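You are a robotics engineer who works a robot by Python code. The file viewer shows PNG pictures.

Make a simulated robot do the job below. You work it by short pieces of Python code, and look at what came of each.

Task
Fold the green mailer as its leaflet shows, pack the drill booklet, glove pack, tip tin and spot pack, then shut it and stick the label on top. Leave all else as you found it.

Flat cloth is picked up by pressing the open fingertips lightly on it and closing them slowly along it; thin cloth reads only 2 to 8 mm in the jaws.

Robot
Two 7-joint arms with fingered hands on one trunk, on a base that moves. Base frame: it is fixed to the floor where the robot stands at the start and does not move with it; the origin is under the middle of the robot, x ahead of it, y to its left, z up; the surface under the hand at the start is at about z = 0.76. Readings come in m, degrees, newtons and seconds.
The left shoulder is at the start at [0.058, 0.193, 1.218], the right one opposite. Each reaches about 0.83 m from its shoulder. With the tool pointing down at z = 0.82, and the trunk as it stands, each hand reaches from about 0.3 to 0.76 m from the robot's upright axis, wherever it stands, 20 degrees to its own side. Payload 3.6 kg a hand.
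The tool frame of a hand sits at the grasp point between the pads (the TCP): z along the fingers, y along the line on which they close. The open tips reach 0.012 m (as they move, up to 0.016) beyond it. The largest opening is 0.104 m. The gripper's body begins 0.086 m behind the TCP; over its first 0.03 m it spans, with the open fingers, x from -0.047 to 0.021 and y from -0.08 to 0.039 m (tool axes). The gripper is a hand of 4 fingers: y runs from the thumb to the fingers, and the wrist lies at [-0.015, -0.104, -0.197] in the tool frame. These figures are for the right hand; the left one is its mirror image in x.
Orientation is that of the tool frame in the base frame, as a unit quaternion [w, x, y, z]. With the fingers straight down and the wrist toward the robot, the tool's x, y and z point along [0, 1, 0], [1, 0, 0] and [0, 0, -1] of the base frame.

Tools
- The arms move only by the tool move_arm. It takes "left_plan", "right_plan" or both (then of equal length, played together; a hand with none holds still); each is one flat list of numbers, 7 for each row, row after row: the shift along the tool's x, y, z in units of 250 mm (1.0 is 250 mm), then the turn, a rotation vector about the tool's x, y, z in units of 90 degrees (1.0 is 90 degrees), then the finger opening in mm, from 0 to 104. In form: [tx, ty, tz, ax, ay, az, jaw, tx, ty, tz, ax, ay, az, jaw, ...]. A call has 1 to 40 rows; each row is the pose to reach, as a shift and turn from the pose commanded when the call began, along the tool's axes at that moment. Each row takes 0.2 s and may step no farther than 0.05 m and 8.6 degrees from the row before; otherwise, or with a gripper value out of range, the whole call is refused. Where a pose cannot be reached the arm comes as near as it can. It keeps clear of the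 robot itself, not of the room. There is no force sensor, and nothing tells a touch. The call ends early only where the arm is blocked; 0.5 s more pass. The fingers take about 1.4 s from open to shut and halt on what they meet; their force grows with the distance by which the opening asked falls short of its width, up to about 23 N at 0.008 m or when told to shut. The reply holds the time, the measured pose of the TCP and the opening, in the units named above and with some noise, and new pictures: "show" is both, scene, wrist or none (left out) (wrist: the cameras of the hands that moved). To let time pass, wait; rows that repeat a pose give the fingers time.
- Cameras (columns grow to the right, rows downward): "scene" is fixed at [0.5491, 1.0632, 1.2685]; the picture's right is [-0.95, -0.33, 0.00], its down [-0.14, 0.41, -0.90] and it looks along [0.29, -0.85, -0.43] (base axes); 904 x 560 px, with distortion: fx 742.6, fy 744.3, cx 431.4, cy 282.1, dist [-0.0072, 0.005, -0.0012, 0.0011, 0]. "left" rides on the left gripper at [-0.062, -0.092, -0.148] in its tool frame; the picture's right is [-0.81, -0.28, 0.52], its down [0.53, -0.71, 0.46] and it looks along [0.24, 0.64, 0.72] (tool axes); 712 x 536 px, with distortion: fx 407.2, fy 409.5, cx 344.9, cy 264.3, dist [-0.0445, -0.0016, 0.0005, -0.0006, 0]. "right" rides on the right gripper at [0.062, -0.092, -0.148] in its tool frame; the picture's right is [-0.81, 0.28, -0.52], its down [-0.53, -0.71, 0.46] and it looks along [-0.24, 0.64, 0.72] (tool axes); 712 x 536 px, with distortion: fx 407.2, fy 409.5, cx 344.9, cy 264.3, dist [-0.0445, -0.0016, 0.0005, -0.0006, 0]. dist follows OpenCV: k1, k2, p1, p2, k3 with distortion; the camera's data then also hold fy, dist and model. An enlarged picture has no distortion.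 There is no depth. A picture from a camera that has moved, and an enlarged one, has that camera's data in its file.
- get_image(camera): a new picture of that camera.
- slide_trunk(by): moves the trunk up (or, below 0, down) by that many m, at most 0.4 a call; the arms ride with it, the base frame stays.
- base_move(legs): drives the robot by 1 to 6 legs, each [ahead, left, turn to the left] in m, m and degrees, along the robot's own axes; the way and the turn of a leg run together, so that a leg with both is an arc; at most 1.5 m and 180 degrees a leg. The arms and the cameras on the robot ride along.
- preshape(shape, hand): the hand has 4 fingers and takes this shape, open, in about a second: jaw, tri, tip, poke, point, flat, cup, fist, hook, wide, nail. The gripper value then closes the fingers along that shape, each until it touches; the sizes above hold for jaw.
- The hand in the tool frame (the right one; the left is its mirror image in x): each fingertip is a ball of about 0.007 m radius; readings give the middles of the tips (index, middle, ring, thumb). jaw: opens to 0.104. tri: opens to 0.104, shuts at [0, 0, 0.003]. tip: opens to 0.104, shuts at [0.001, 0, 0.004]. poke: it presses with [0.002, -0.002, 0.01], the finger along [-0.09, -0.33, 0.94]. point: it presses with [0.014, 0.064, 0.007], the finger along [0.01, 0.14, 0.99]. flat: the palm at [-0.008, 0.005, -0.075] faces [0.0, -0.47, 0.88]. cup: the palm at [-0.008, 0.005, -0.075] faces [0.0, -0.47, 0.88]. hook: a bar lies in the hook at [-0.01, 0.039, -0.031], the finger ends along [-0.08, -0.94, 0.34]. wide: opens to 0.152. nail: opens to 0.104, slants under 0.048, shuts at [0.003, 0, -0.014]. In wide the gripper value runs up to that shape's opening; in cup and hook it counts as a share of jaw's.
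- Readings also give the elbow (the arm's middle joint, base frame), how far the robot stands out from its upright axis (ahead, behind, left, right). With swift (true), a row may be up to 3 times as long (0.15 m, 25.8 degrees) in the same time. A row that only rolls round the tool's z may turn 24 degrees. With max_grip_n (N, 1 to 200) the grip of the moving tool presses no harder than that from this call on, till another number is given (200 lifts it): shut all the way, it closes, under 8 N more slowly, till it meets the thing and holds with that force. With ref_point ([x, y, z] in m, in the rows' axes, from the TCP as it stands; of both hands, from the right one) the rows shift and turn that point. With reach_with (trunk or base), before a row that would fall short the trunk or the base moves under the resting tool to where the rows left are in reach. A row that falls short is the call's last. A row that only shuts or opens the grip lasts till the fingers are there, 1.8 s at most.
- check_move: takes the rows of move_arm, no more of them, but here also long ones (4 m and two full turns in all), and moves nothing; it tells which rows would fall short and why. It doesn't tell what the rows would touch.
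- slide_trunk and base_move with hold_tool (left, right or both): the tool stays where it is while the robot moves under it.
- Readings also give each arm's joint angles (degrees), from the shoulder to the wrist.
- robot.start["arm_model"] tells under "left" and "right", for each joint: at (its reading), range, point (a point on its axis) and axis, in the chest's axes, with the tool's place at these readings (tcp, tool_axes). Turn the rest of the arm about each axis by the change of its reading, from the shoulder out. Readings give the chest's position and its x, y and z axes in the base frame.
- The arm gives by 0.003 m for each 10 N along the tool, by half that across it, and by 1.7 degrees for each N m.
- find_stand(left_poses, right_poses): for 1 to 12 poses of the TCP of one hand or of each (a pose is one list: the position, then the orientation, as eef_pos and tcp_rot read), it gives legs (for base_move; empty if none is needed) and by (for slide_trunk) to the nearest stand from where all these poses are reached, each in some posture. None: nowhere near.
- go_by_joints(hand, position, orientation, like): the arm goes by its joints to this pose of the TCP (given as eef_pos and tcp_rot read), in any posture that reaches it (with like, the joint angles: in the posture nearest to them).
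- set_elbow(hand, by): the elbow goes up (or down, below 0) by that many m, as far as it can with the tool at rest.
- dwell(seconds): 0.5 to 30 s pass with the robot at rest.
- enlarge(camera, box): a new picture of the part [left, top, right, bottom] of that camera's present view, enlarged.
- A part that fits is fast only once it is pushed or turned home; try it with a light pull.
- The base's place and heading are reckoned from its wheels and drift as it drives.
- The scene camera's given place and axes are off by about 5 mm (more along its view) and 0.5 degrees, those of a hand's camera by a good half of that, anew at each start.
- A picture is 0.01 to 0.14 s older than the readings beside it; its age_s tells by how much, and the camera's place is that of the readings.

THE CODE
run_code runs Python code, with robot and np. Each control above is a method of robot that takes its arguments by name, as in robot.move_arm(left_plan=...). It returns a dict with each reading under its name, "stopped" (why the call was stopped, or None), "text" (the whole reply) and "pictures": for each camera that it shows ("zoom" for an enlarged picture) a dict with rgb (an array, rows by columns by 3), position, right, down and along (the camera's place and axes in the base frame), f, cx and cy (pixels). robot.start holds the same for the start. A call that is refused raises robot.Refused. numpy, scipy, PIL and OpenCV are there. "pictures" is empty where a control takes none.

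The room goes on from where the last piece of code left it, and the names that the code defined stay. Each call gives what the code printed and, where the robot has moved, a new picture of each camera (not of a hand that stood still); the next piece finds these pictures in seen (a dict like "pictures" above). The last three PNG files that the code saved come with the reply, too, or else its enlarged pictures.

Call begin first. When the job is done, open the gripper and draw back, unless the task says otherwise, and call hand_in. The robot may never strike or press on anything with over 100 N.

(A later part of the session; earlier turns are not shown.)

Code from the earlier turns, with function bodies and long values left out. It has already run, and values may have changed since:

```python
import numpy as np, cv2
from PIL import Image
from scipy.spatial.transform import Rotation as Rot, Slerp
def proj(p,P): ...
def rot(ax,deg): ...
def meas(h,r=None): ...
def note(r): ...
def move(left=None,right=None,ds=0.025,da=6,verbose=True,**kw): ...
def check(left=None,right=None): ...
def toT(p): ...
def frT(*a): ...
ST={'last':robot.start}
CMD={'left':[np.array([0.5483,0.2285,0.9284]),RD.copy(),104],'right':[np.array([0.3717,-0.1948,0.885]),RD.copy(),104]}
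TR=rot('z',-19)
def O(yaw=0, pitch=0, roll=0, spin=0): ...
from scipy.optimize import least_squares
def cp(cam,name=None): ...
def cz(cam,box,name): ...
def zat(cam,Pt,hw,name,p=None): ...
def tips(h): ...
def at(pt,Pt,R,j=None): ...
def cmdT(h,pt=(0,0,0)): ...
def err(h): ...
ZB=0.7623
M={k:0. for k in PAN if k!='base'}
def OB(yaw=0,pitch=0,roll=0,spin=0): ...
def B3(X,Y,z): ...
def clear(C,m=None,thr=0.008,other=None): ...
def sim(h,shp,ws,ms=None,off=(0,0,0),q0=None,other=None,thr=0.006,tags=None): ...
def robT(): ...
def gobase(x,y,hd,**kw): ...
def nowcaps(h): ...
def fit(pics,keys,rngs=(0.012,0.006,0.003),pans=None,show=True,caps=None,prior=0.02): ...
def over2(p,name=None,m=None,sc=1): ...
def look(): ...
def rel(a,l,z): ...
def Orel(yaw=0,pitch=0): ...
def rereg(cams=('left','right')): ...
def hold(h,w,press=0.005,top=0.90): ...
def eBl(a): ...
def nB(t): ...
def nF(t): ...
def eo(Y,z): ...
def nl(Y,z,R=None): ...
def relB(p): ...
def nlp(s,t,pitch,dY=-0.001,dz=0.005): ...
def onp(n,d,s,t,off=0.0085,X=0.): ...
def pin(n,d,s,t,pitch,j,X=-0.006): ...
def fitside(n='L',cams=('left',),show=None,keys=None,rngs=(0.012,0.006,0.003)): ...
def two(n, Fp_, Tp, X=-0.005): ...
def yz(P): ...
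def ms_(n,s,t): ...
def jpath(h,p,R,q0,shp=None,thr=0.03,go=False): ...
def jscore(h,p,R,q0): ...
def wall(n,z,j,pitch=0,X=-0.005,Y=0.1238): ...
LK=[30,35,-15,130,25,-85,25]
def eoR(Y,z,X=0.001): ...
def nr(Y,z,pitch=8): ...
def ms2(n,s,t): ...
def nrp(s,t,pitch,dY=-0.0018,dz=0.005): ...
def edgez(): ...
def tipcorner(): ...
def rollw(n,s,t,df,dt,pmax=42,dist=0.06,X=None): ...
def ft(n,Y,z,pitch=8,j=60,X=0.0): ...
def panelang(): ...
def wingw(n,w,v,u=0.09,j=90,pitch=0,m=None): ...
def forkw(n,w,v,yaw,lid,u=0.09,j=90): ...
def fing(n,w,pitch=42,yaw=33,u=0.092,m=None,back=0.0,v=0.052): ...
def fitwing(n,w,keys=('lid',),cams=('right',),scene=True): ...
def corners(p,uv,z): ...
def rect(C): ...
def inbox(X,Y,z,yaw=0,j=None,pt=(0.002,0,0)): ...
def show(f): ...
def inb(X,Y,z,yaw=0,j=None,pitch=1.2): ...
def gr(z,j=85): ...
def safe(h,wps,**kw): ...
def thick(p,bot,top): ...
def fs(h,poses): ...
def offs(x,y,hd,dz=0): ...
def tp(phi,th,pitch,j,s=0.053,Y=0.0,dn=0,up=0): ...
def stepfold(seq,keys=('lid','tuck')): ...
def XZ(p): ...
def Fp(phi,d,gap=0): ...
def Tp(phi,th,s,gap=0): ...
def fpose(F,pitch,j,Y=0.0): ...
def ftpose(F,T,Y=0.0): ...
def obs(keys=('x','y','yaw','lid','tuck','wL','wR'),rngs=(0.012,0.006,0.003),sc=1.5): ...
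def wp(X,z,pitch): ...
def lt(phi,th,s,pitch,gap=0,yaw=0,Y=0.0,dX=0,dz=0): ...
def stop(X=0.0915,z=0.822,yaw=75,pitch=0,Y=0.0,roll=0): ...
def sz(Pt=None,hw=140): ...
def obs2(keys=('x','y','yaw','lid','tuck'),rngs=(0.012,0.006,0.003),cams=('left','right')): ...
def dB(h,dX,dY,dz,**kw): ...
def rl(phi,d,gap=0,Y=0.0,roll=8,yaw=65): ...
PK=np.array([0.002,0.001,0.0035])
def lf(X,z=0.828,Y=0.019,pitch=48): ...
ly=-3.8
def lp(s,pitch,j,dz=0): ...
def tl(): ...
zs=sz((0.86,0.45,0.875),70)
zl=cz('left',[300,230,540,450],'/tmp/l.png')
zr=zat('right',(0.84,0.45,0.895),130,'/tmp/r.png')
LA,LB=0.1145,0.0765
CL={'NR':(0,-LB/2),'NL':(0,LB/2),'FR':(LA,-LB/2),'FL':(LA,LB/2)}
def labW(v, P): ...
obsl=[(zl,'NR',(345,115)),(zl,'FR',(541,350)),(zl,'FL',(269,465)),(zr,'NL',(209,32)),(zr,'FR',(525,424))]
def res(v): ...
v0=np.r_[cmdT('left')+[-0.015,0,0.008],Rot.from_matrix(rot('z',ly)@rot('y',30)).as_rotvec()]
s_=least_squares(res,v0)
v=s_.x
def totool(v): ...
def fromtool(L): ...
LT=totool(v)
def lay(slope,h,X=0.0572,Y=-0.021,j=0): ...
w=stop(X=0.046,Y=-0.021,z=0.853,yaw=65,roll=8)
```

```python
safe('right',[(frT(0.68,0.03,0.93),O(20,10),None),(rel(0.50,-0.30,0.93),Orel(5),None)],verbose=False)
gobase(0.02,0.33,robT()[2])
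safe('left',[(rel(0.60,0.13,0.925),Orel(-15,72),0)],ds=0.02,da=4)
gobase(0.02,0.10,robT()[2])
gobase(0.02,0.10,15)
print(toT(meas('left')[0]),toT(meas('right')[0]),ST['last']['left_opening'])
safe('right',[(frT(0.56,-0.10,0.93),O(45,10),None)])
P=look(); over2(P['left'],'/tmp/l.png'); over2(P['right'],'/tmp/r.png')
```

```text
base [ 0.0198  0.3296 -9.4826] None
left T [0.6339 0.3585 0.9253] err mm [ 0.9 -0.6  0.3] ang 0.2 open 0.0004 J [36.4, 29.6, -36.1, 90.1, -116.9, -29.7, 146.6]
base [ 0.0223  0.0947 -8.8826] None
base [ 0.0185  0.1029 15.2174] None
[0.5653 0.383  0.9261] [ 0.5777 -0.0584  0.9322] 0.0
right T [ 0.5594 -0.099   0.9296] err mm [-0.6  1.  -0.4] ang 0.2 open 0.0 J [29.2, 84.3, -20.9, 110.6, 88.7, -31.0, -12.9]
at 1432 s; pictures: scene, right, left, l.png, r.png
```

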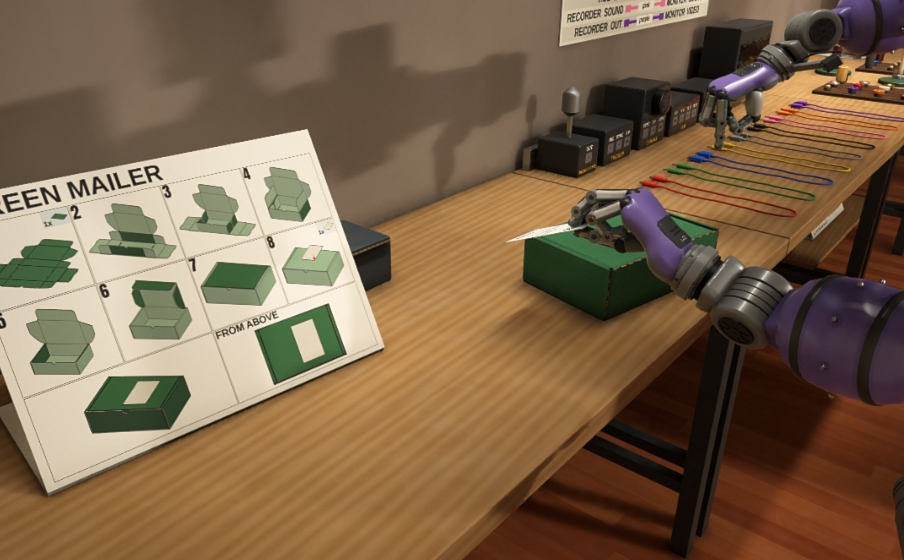

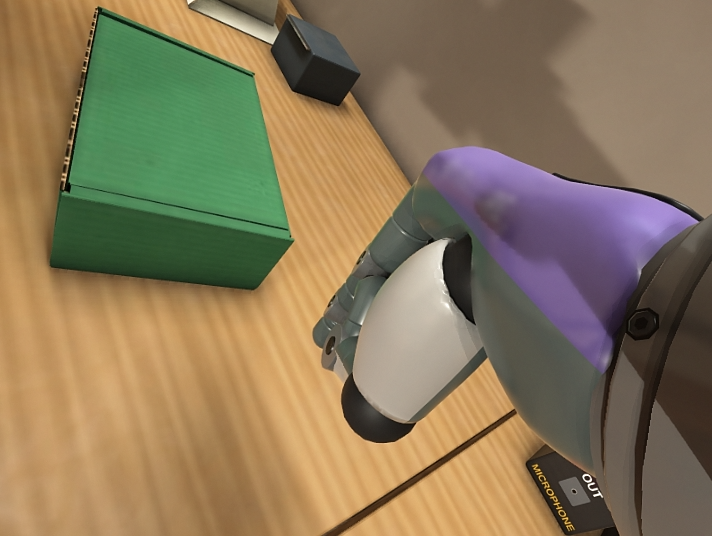

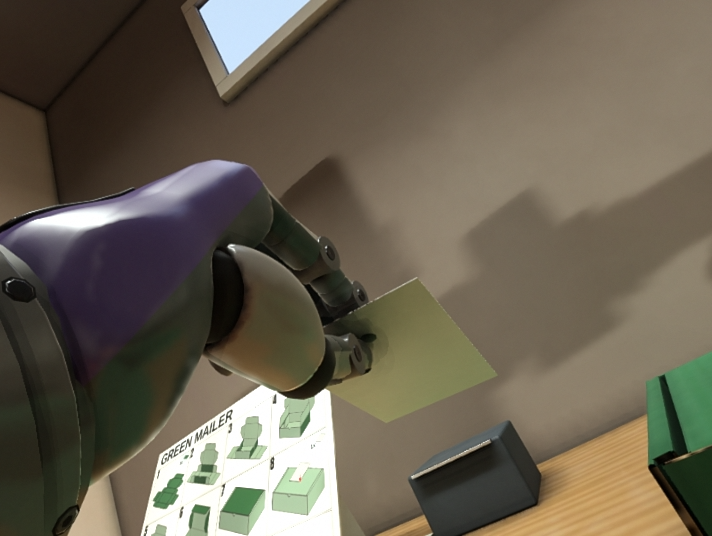

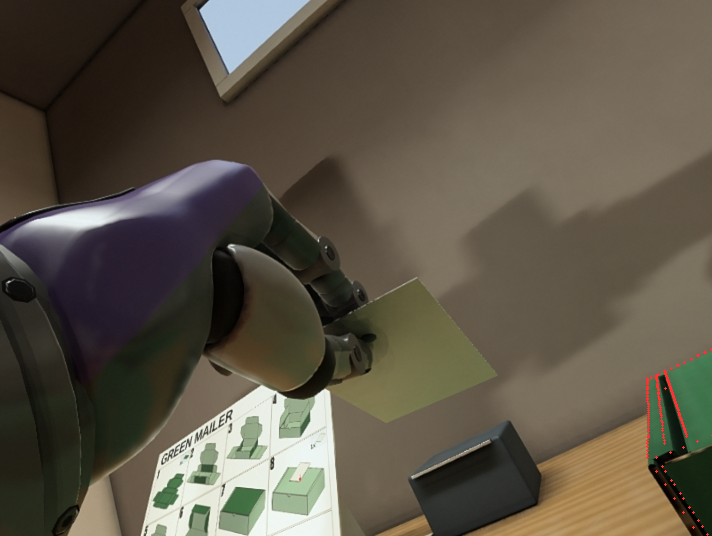

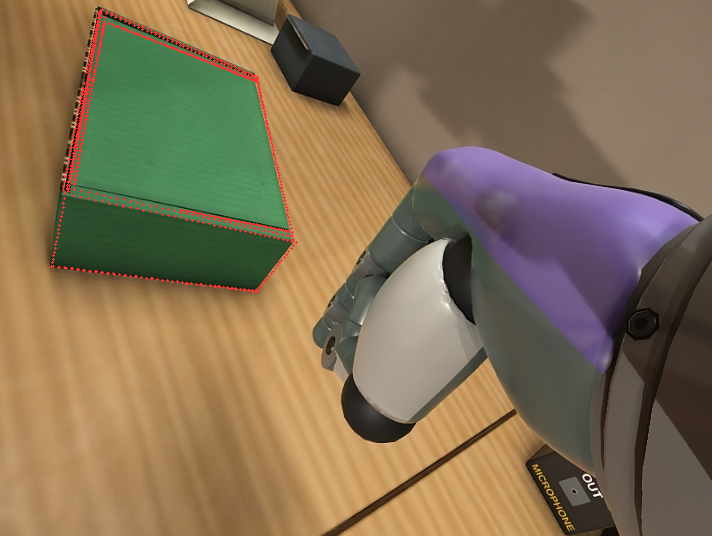

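```python
P=rereg(); print(robT())
ws=[lay(24,0.04,X=0.02,Y=0.10),lay(22,0.035,X=0.04),lay(20,0.025)]
sim('left','tri',ws+[lay(20,0.0)],thr=0.02)
check(left=ws+[lay(20,0.0)])
```

```text
fit {'x': 0.6028, 'y': 0.1667, 'yaw': -14.7} med 0.46 {'F': 3, 'sL': 79, 'sR': 96}
drift -2.1119409942865763 2.006323397368642 0.24157679315966973
[ 0.0204  0.1033 14.9758]
0 ok [  45   31  -55   92 -108  -32  147] {}
1 ok [  42   16  -59   89 -108  -37  133] {}
2 ok [  47   15  -65   80 -109  -44  139] {}
3 ok [  50   14  -71   74 -109  -50  143] {'F:th': 13, 'F:thb': 9, 'lid:th': 18, 'lid:thb': 16, 'tuck:th': 18, 'tuck:thb': 16}
every row is in reach
left fingertips at the last pose, as now bent (base frame): [[0.585, -0.015, 0.879], [0.593, 0.001, 0.879], [0.542, 0.05, 0.887], [0.585, -0.004, 0.869]]
at 1432 s; pictures: scene
```

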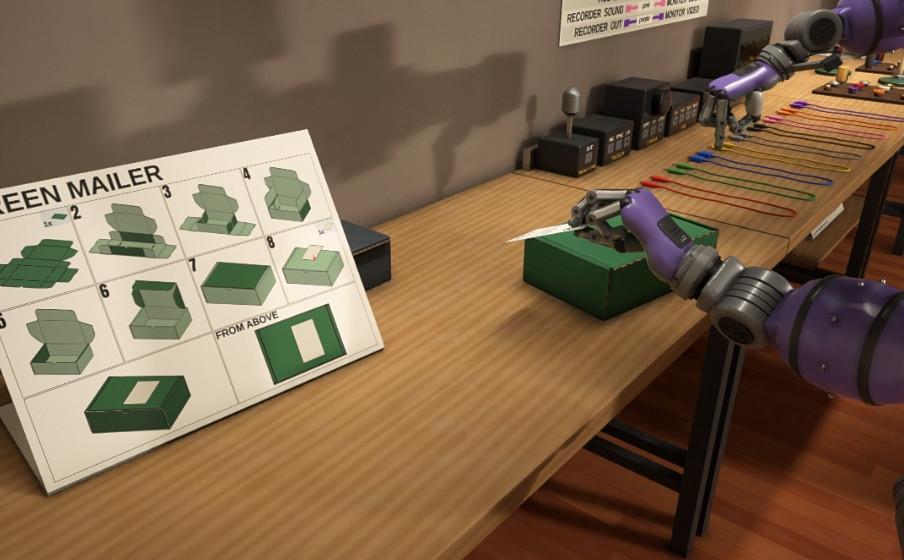

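```python
move(left=ws+[lay(20,0.012)],ds=0.015,da=3)
safe('right',[(frT(0.60,-0.02,0.93),O(45,5),None)])
P=look(); fit([P['left'],P['right']],['x','y','yaw'],rngs=(0.005,0.003))
v=fromtool(LT)
def drawlab(p,v,name):
    im=np.ascontiguousarray(p['rgb']).copy()
    for k in CL:
        u=proj(p,frT(labW(v,CL[k])))[0]; cv2.drawMarker(im,(int(round(u[0])),int(round(u[1]))),(255,0,0),cv2.MARKER_CROSS,7,1)
    for X in (-0.0572,0.0572):
        for Y in (-0.021-LB/2,-0.021+LB/2):
            u=proj(p,frT(B3(X,Y,0.840)))[0]; cv2.drawMarker(im,(int(round(u[0])),int(round(u[1]))),(255,255,0),cv2.MARKER_TILTED_CROSS,7,1)
    Image.fromarray(im).save(name)
zr=zat('right',B3(0,-0.021,0.86),130,'/tmp/r.png'); drawlab(zr,v,'/tmp/r.png')
zl=cz('left',[300,230,540,450],'/tmp/l.png'); drawlab(zl,v,'/tmp/l.png')
```

```text
left T [0.5662 0.1557 0.8862] err mm [-1.6  0.6 -0.5] ang 0.2 open 0.0001 J [40.3, 10.3, -54.0, 77.5, -125.6, -37.9, 148.1]
right T [ 0.601  -0.0189  0.9299] err mm [ 1.   1.1 -0.1] ang 0.2 open 0.0 J [54.5, 59.1, -29.7, 104.7, 66.7, -58.8, -2.0]
fit {'x': 0.6046, 'y': 0.1626, 'yaw': -14.7} med 0.59 {'F': 62, 'sL': 22, 'wR': 1, 'sR': 96}
at 1438 s; pictures: scene, right, left, r.png, l.png
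```

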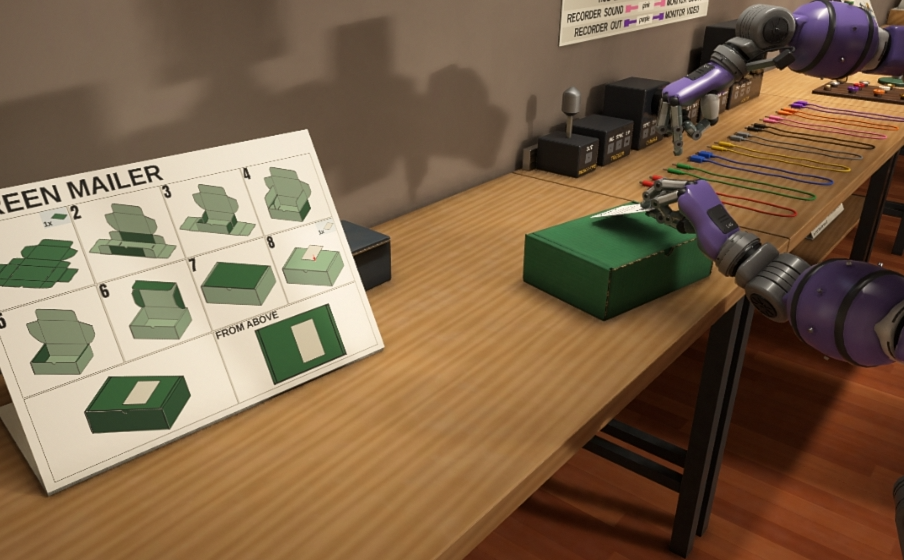

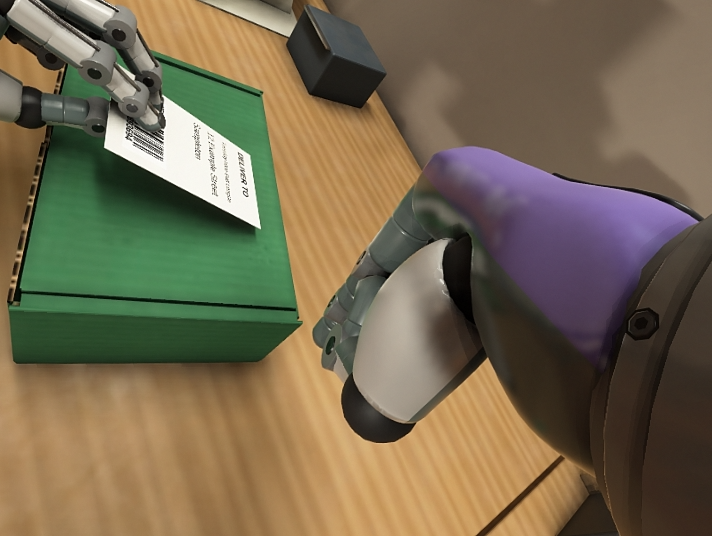

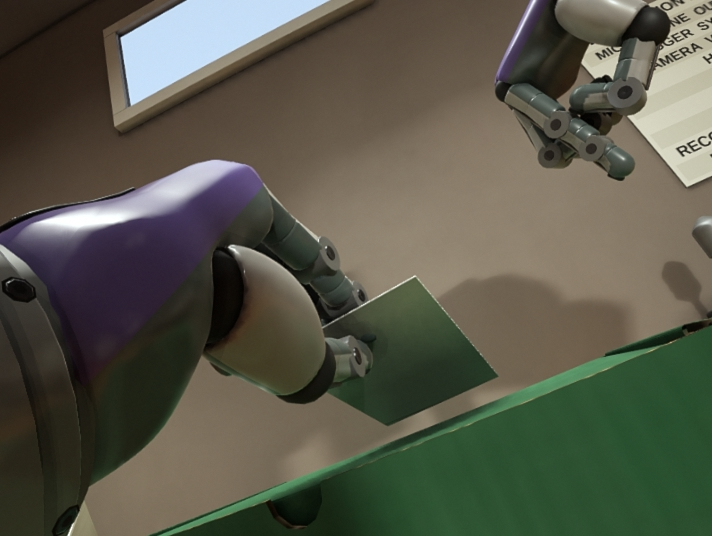

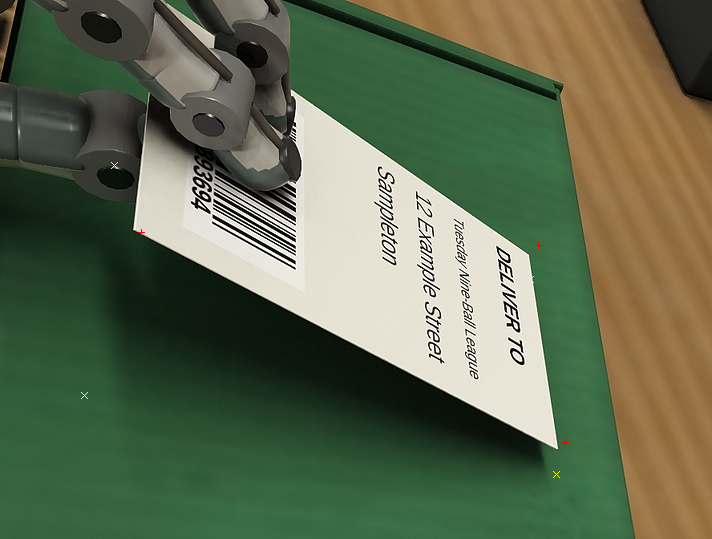

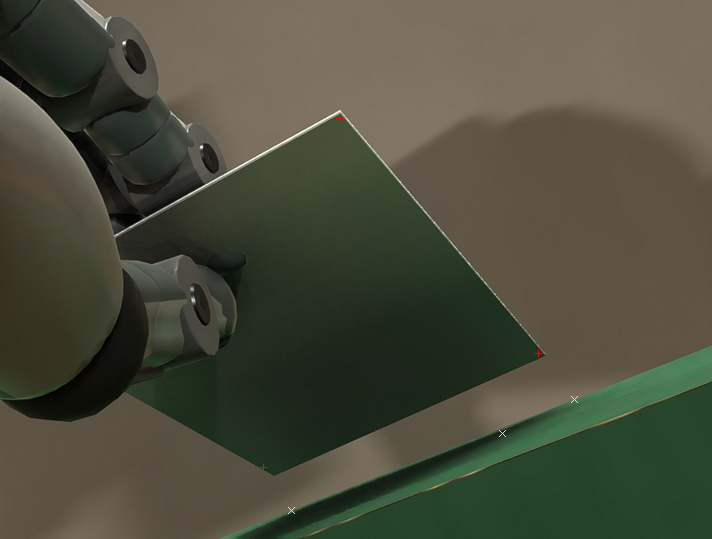

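```python
obsl=[(zr,'NR',(134,230)),(zr,'FR',(557,449)),(zr,'FL',(529,254)),(zl,'NR',(340,111)),(zl,'FR',(545,355)),(zl,'FL',(274,475))]
s_=least_squares(res,v); v=s_.x; print(s_.fun.round(1)); LT=totool(v)
print({k:(relB(labW(v,CL[k])[0])+[0,0,ZB]).round(4).tolist() for k in CL}, Rot.from_rotvec(v[3:]).as_euler('ZYX',degrees=True))
# hinge line and side walls as the right camera sees them
print(relB(corners(zr,[(562,89),(600,330),(633,530)],0.841)).round(4))
print(relB(corners(P['right'],[(262,92),(301,322),(8,305)],0.841)).round(4))
e=meas('left')[0]-CMD['left'][0]
w=lay(20,0.004); move(left=[(w[0]-e,w[1],0)],ds=0.004,da=1)
v=fromtool(LT); print({k:(relB(labW(v,CL[k])[0])+[0,0,ZB]).round(4).tolist() for k in CL})
zr=zat('right',B3(0,-0.021,0.86),130,'/tmp/r.png'); drawlab(zr,v,'/tmp/r.png')
zl=cz('left',[300,230,540,450],'/tmp/l.png'); drawlab(zl,v,'/tmp/l.png')
```

```text
[-0.1  0.1  0.2 -0.1  0.2  0.2 -0.2 -0.1  0.6 -0.1 -0.7  0.2]
{'NR': [-0.0539, -0.0573, 0.8922], 'NL': [-0.0534, 0.0192, 0.8904], 'FR': [0.053, -0.0589, 0.8511], 'FL': [0.0535, 0.0176, 0.8493]} [-15.5868  21.0437  -1.4588]
[[ 0.0807  0.1231  0.0787]
 [ 0.0792  0.0013  0.0787]
 [ 0.0788 -0.0756  0.0787]]
[[ 0.0799  0.1246  0.0787]
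 [ 0.0798 -0.1271  0.0787]
 [-0.0853 -0.1261  0.0787]]
left T [0.5688 0.1526 0.88  ] err mm [-1.7 -0.1 -0.2] ang 0.2 open 0.0013 J [41.5, 9.4, -55.4, 74.1, -127.2, -40.7, 149.0]
{'NR': [-0.0502, -0.0602, 0.885], 'NL': [-0.0504, 0.0163, 0.8851], 'FR': [0.0573, -0.0599, 0.8456], 'FL': [0.0571, 0.0166, 0.8457]}
at 1439 s; pictures: scene, left, r.png, l.png
```

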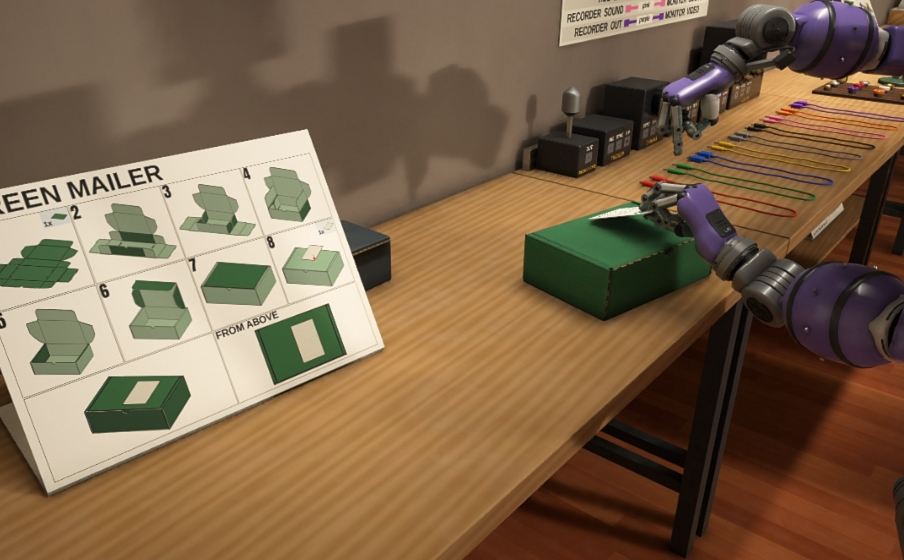

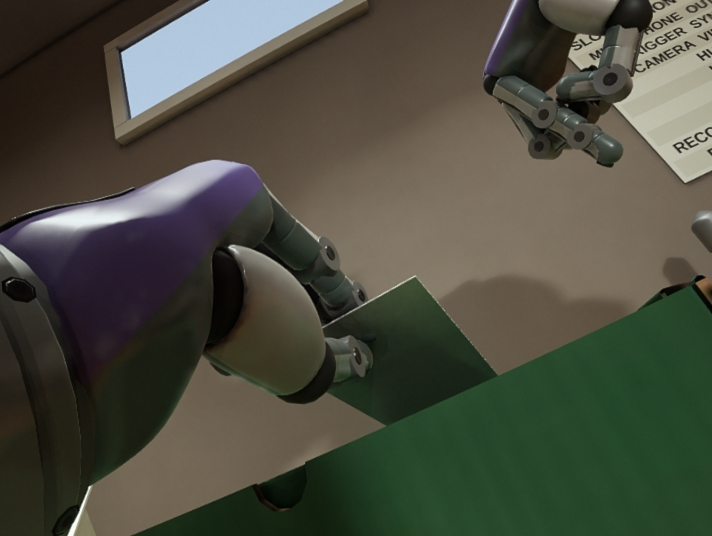

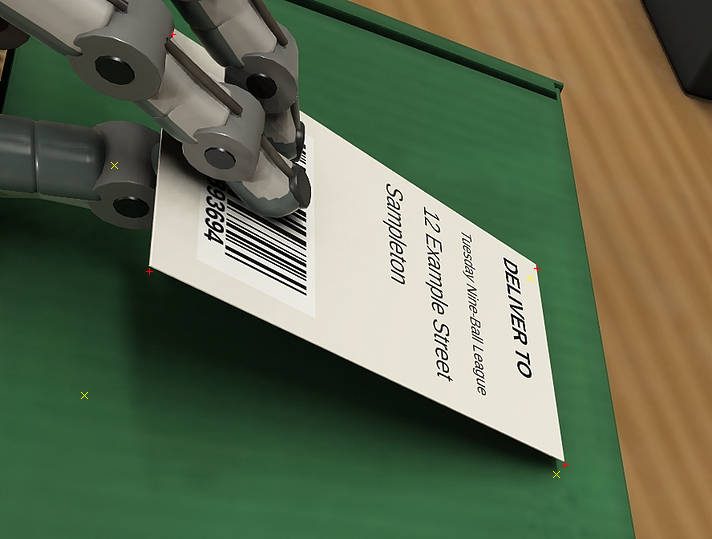

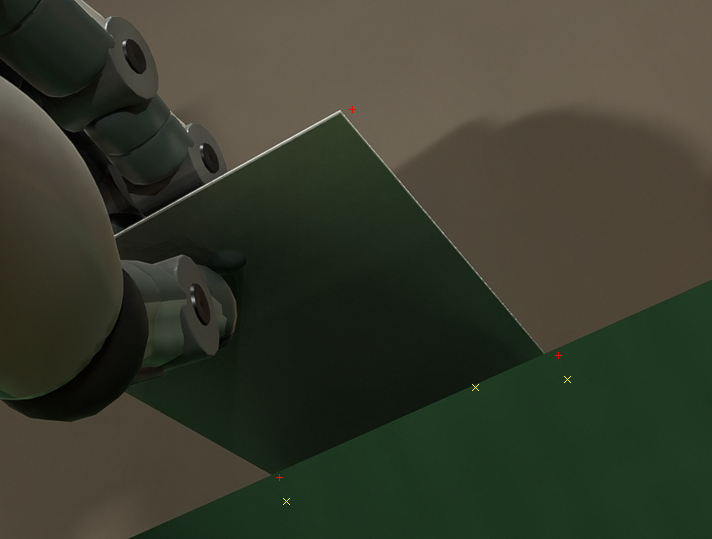

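```python
dB('left',-0.0022,0,-0.0065,ds=0.002)
def rp(X,Y,z,yaw=60,roll=0,pitch=0): return at(PK,B3(X,Y,z),OB(yaw,pitch,roll),None)
ws=[rp(0.05,-0.09,0.90,roll=6),rp(0.045,-0.022,0.885,roll=6),rp(0.045,-0.022,0.860,roll=6)]
sim('right','poke',[(w[0],w[1],50) for w in ws],thr=0.03,other=nowcaps('left'))
zr=zat('right',B3(0,-0.021,0.86),130,'/tmp/r0.png'); drawlab(zr,fromtool(LT),'/tmp/r0.png')
safe('right',ws,ds=0.012)
print(relB(toT(tips('right'))[0])+[0,0,ZB])
zs=sz(B3(0,-0.021,0.86),70); Image.fromarray(zs['rgb']).save('/tmp/s.png')
```

```text
left T [0.5682 0.1541 0.8735] err mm [-0.3  0.9 -0.2] ang 0.2 open 0.0013 J [41.7, 9.3, -56.2, 72.4, -127.6, -42.1, 150.1]
0 ok [ 67  42 -38  89  63 -66  -2] {}
1 ok [ 71  32 -42  81  57 -65   0] {}
2 ok [ 69  31 -43  79  56 -62  -1] {'lid:f0': 13}
right T [0.6433 0.1283 0.8625] err mm [-0.2  0.7 -0.8] ang 0.4 open 0.0 J [69.2, 30.5, -41.9, 77.8, 56.1, -62.2, -2.1]
[ 0.0433 -0.022   0.8603]
at 1444 s; pictures: scene, right, left, r0.png, s0.png, s.png
```

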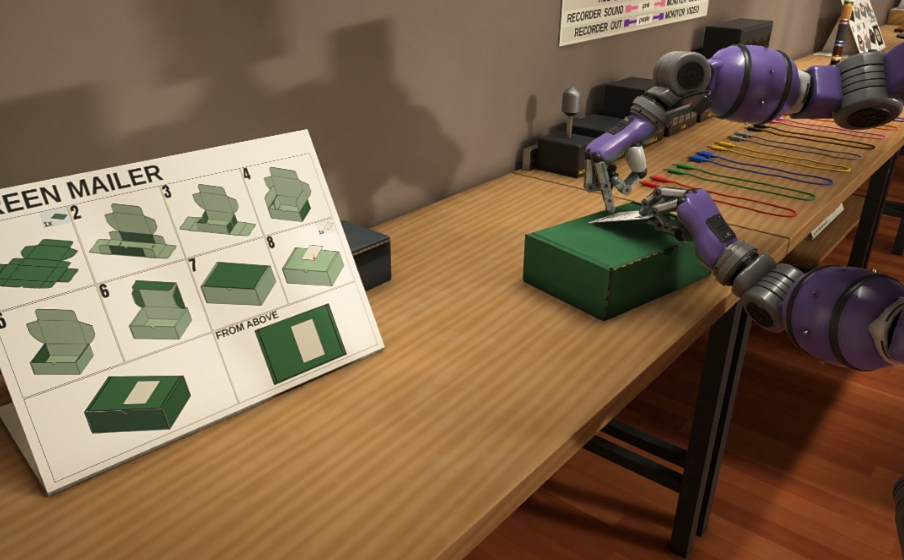

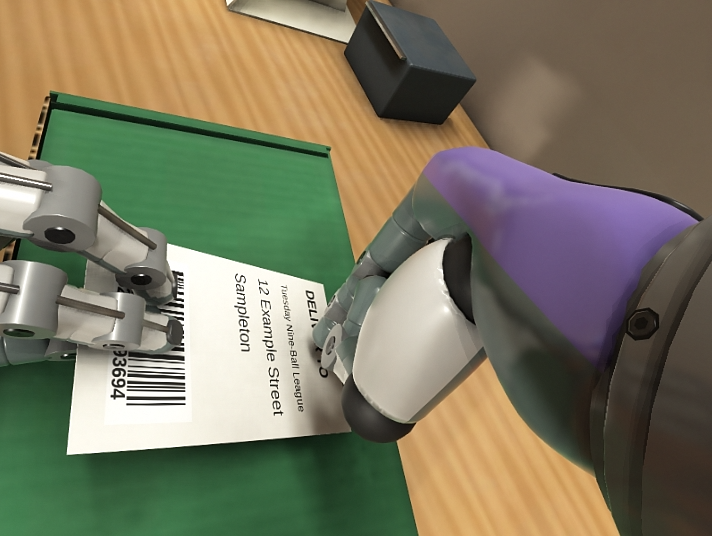

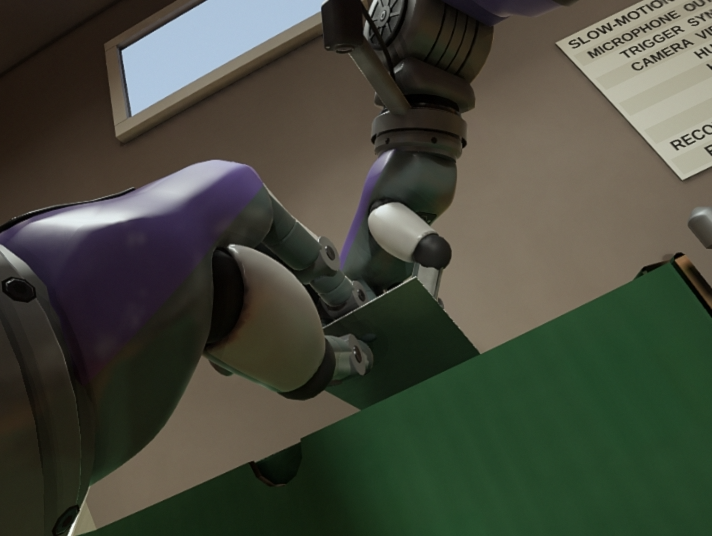

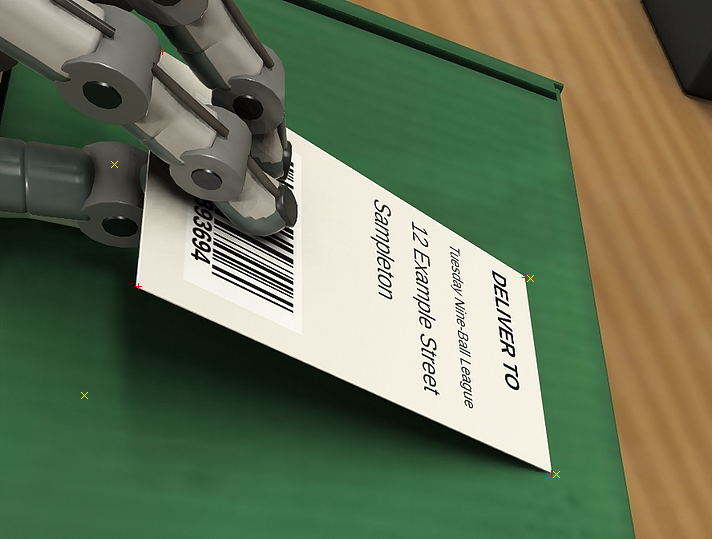

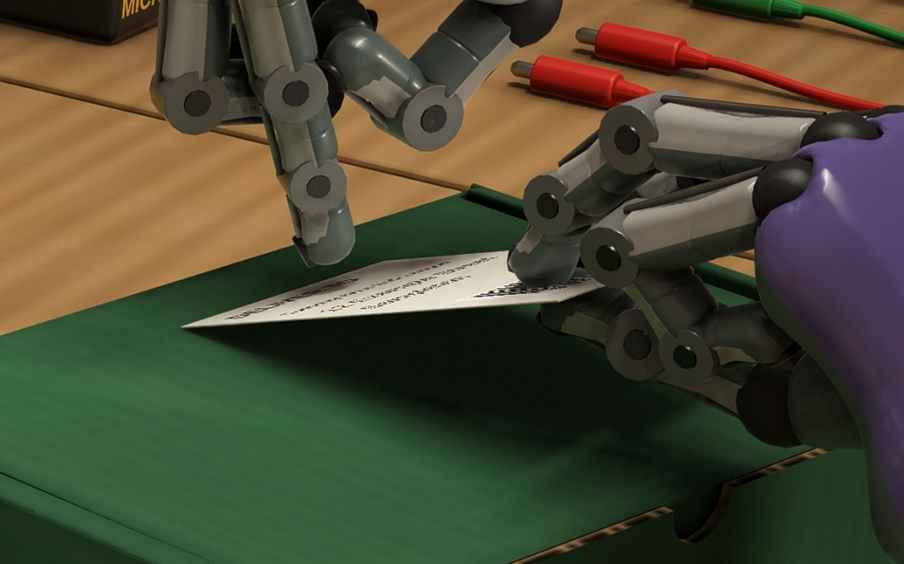

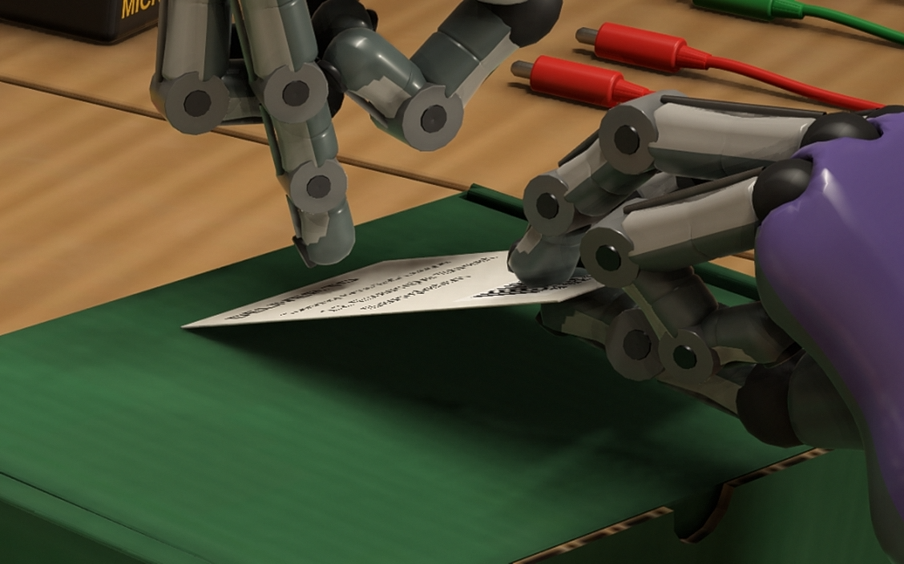

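```python
move(right=[rp(0.0495,-0.022,0.856,roll=6),rp(0.0495,-0.022,0.8485,roll=6)],ds=0.003)
print(relB(toT(tips('right'))[0])+[0,0,ZB],clear(nowcaps('left'),thr=0.01))
Z=TR@rot('z',M['yaw']); L0=CMD['left'][0].copy()
move(left=[(L0+Z@[0,0,0.002],None,12)],verbose=False)
move(left=[(L0+Z@[0,0,0.002],None,12)])
print(relB(toT(tips('left')))+[0,0,ZB])
zs=sz(B3(0,-0.021,0.86),70); Image.fromarray(zs['rgb']).save('/tmp/s.png')
```

```text
right T [0.6492 0.1277 0.8544] err mm [1.3 1.3 2.6] ang 0.4 open 0.0 J [69.1, 29.7, -41.9, 75.4, 56.4, -60.8, -3.9]
[ 0.0489 -0.0215  0.8527] {'F:thb': 7}
left T [0.5676 0.153  0.8753] err mm [-0.9 -0.2 -0.4] ang 0.2 open 0.0126 J [41.5, 9.4, -56.0, 73.1, -127.4, -41.7, 149.7]
[[-0.0258 -0.0266  0.8876]
 [-0.0274 -0.0088  0.8866]
 [-0.0898  0.0049  0.8814]
 [-0.0349 -0.0195  0.8598]]
at 1447 s; pictures: scene, right, left, s0.png, s.png
```

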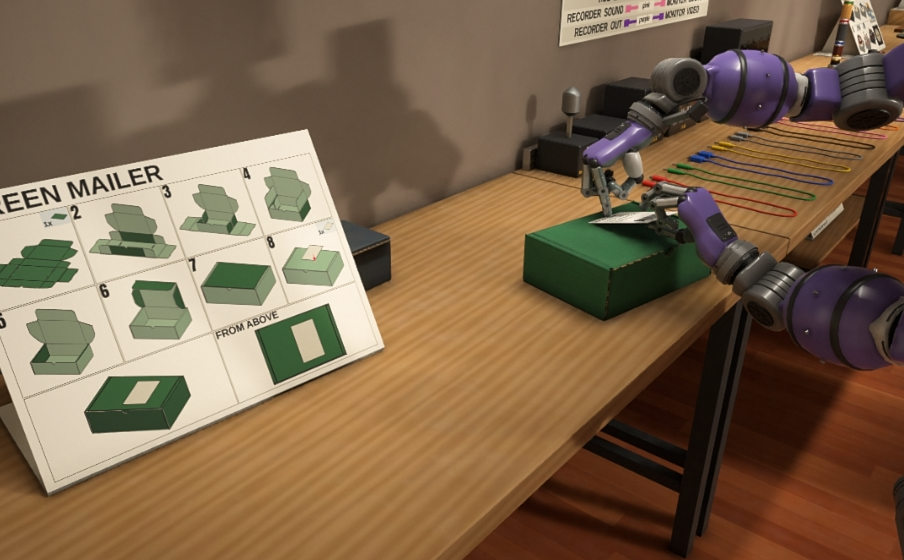

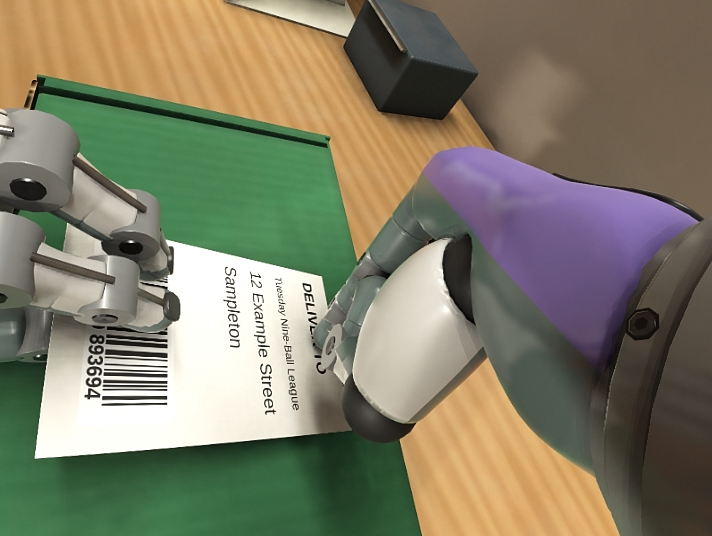

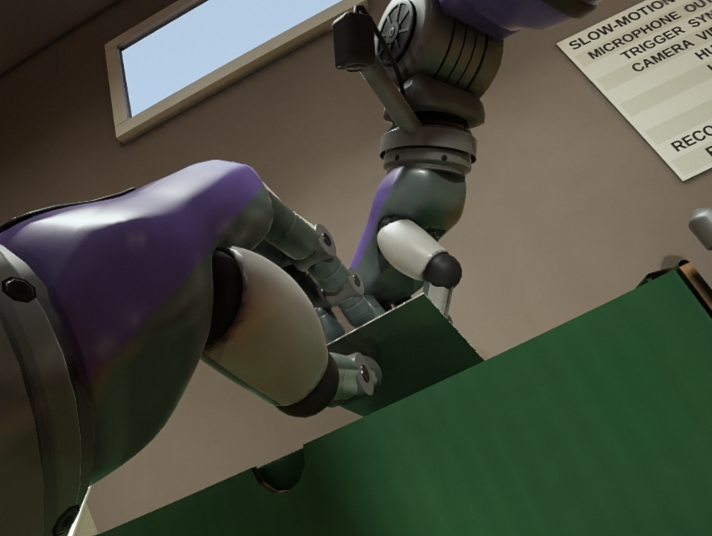

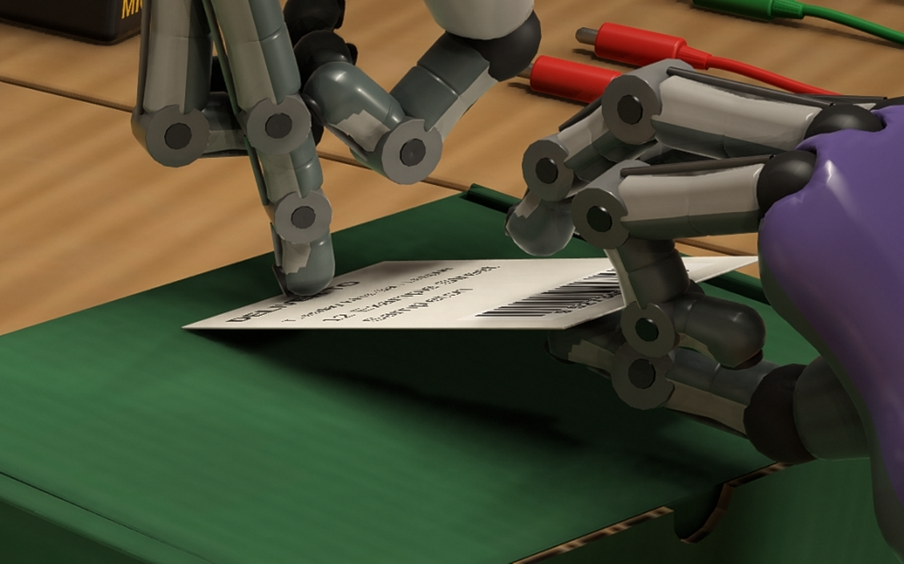

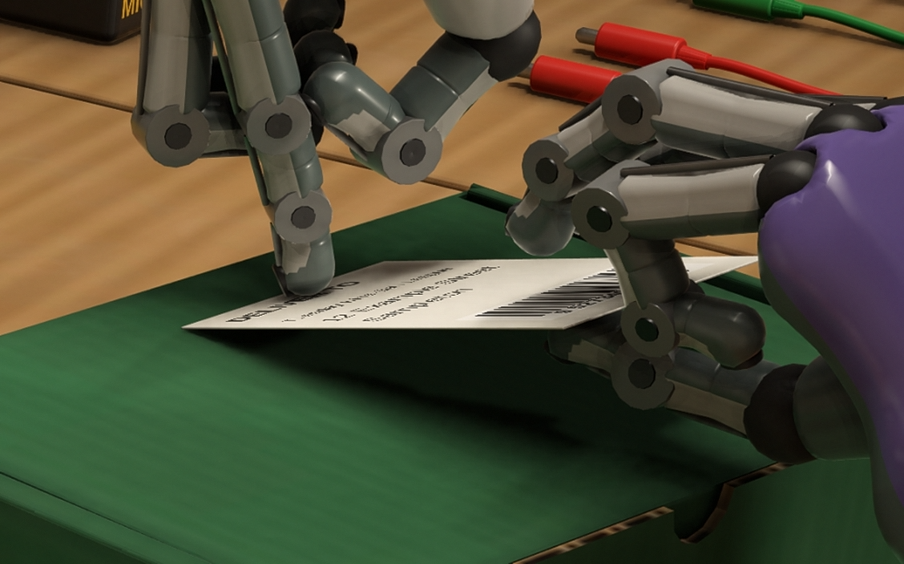

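```python
move(left=[(L0+Z@[-0.035,0,0.002],None,12)],ds=0.003)
move(left=[(L0+Z@[-0.075,0,0.012],None,20)],ds=0.012)
note(robot.dwell(seconds=0.5)); print(relB(toT(tips('right'))[0])+[0,0,ZB],err('right'))
zs=sz(B3(0,-0.021,0.85),70); Image.fromarray(zs['rgb']).save('/tmp/s.png')
pr=cp('right','/tmp/r.png')
```

```text
left T [0.5332 0.1621 0.8766] err mm [-1.4  0.   0.9] ang 0.1 open 0.0124 J [36.7, 13.8, -55.7, 81.1, -126.5, -41.6, 146.8]
left T [0.4948 0.1716 0.885 ] err mm [-1.1 -0.6 -0.7] ang 0.2 open 0.0185 J [31.0, 19.0, -54.9, 90.8, -125.2, -40.8, 143.0]
[ 0.049  -0.022   0.8487] [ 0.5796  0.6053 -0.5718]
at 1453 s; pictures: scene, left, s0.png, s.png, r.png
```

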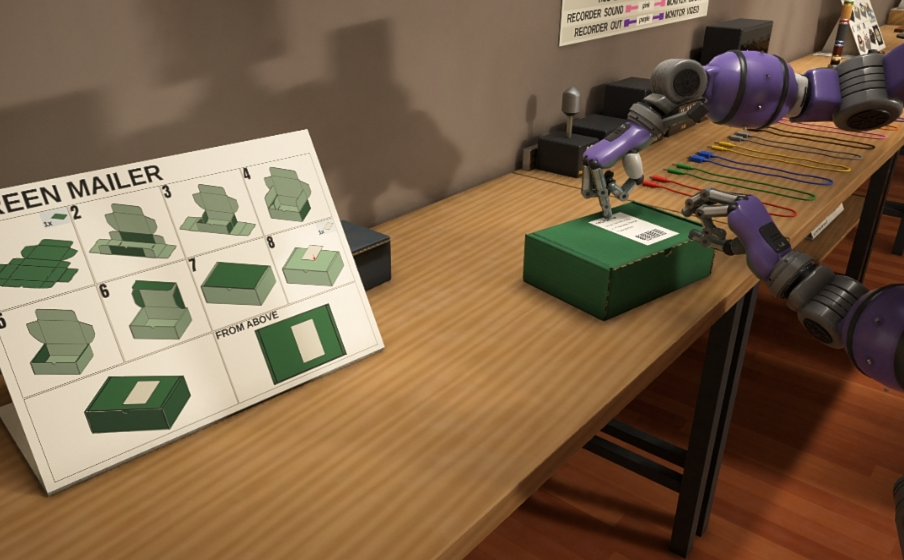

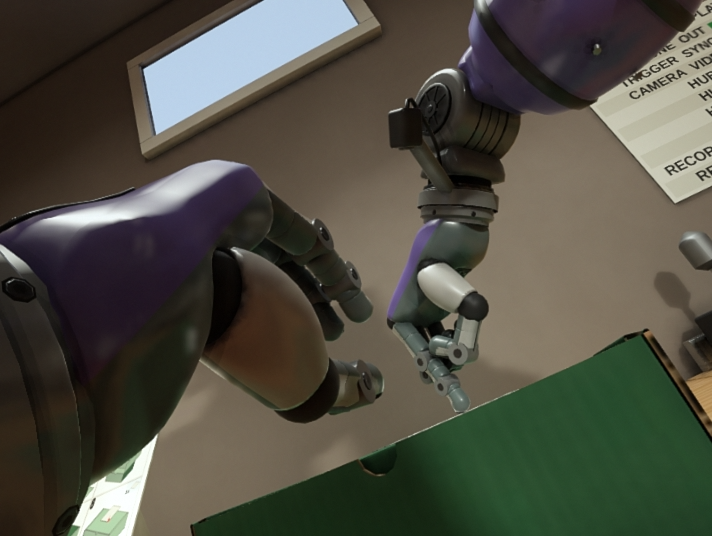

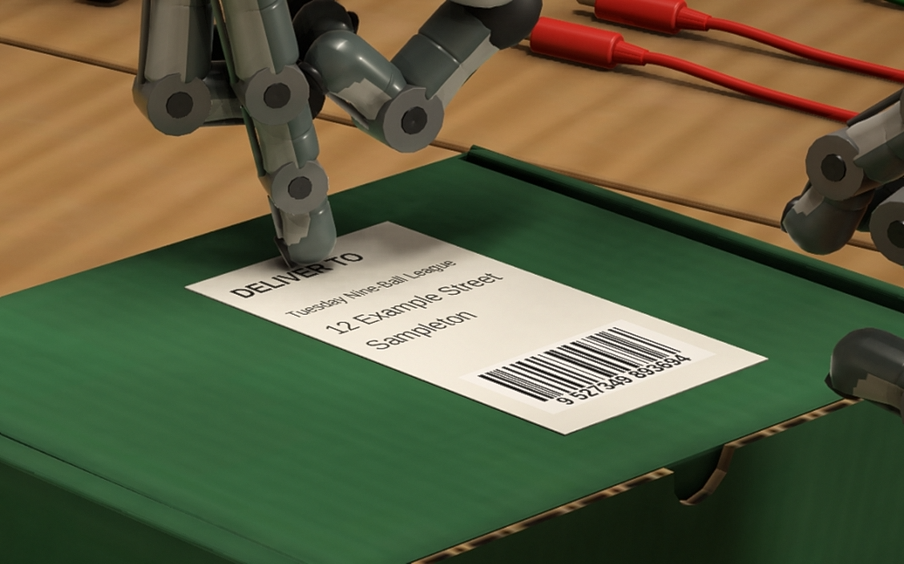

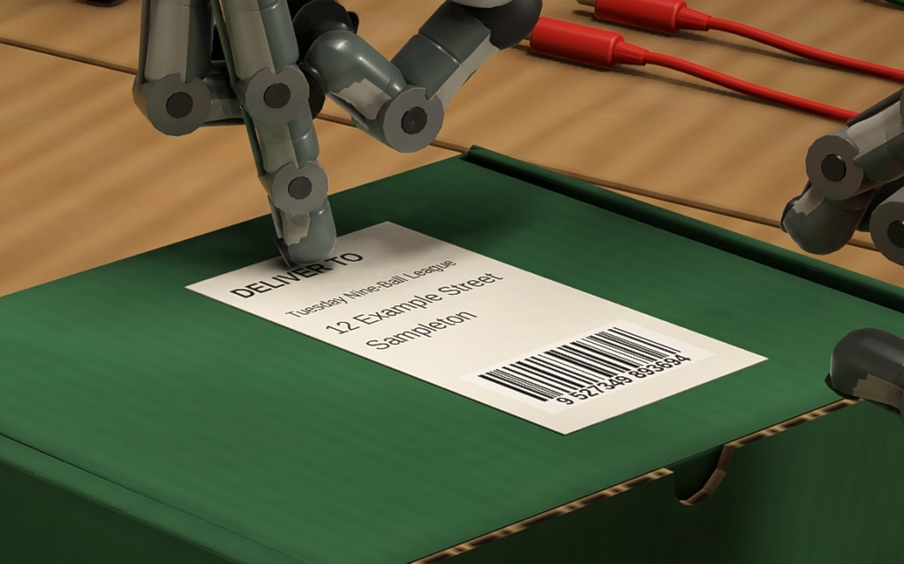

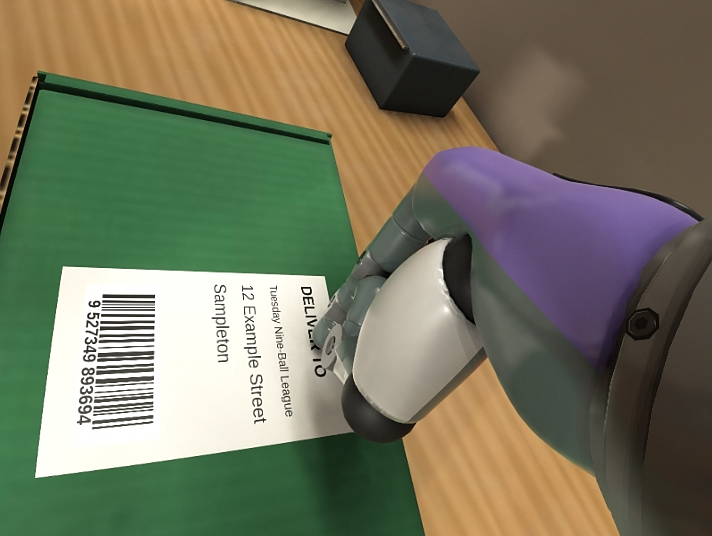

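```python
move(right=[rp(0.0495,-0.022,0.87,roll=6)],ds=0.005,verbose=False)
safe('right',[(frT(0.63,0.0,0.95),O(45,0),None)])
P=look(); fit([P['left'],P['right']],['x','y','yaw'],rngs=(0.005,0.003))
zr=zat('right',B3(0,-0.01,0.84),170,'/tmp/r.png')
```

```text
right T [0.631  0.0014 0.9509] err mm [1.  1.4 0.9] ang 0.1 open 0.0 J [67.0, 51.2, -34.4, 95.9, 65.5, -69.5, -3.4]
fit {'x': 0.6063, 'y': 0.1632, 'yaw': -14.7} med 0.58 {'F': 74, 'sR': 82, 'sL': 36, 'wR': 1}
at 1456 s; pictures: scene, right, r.png
```

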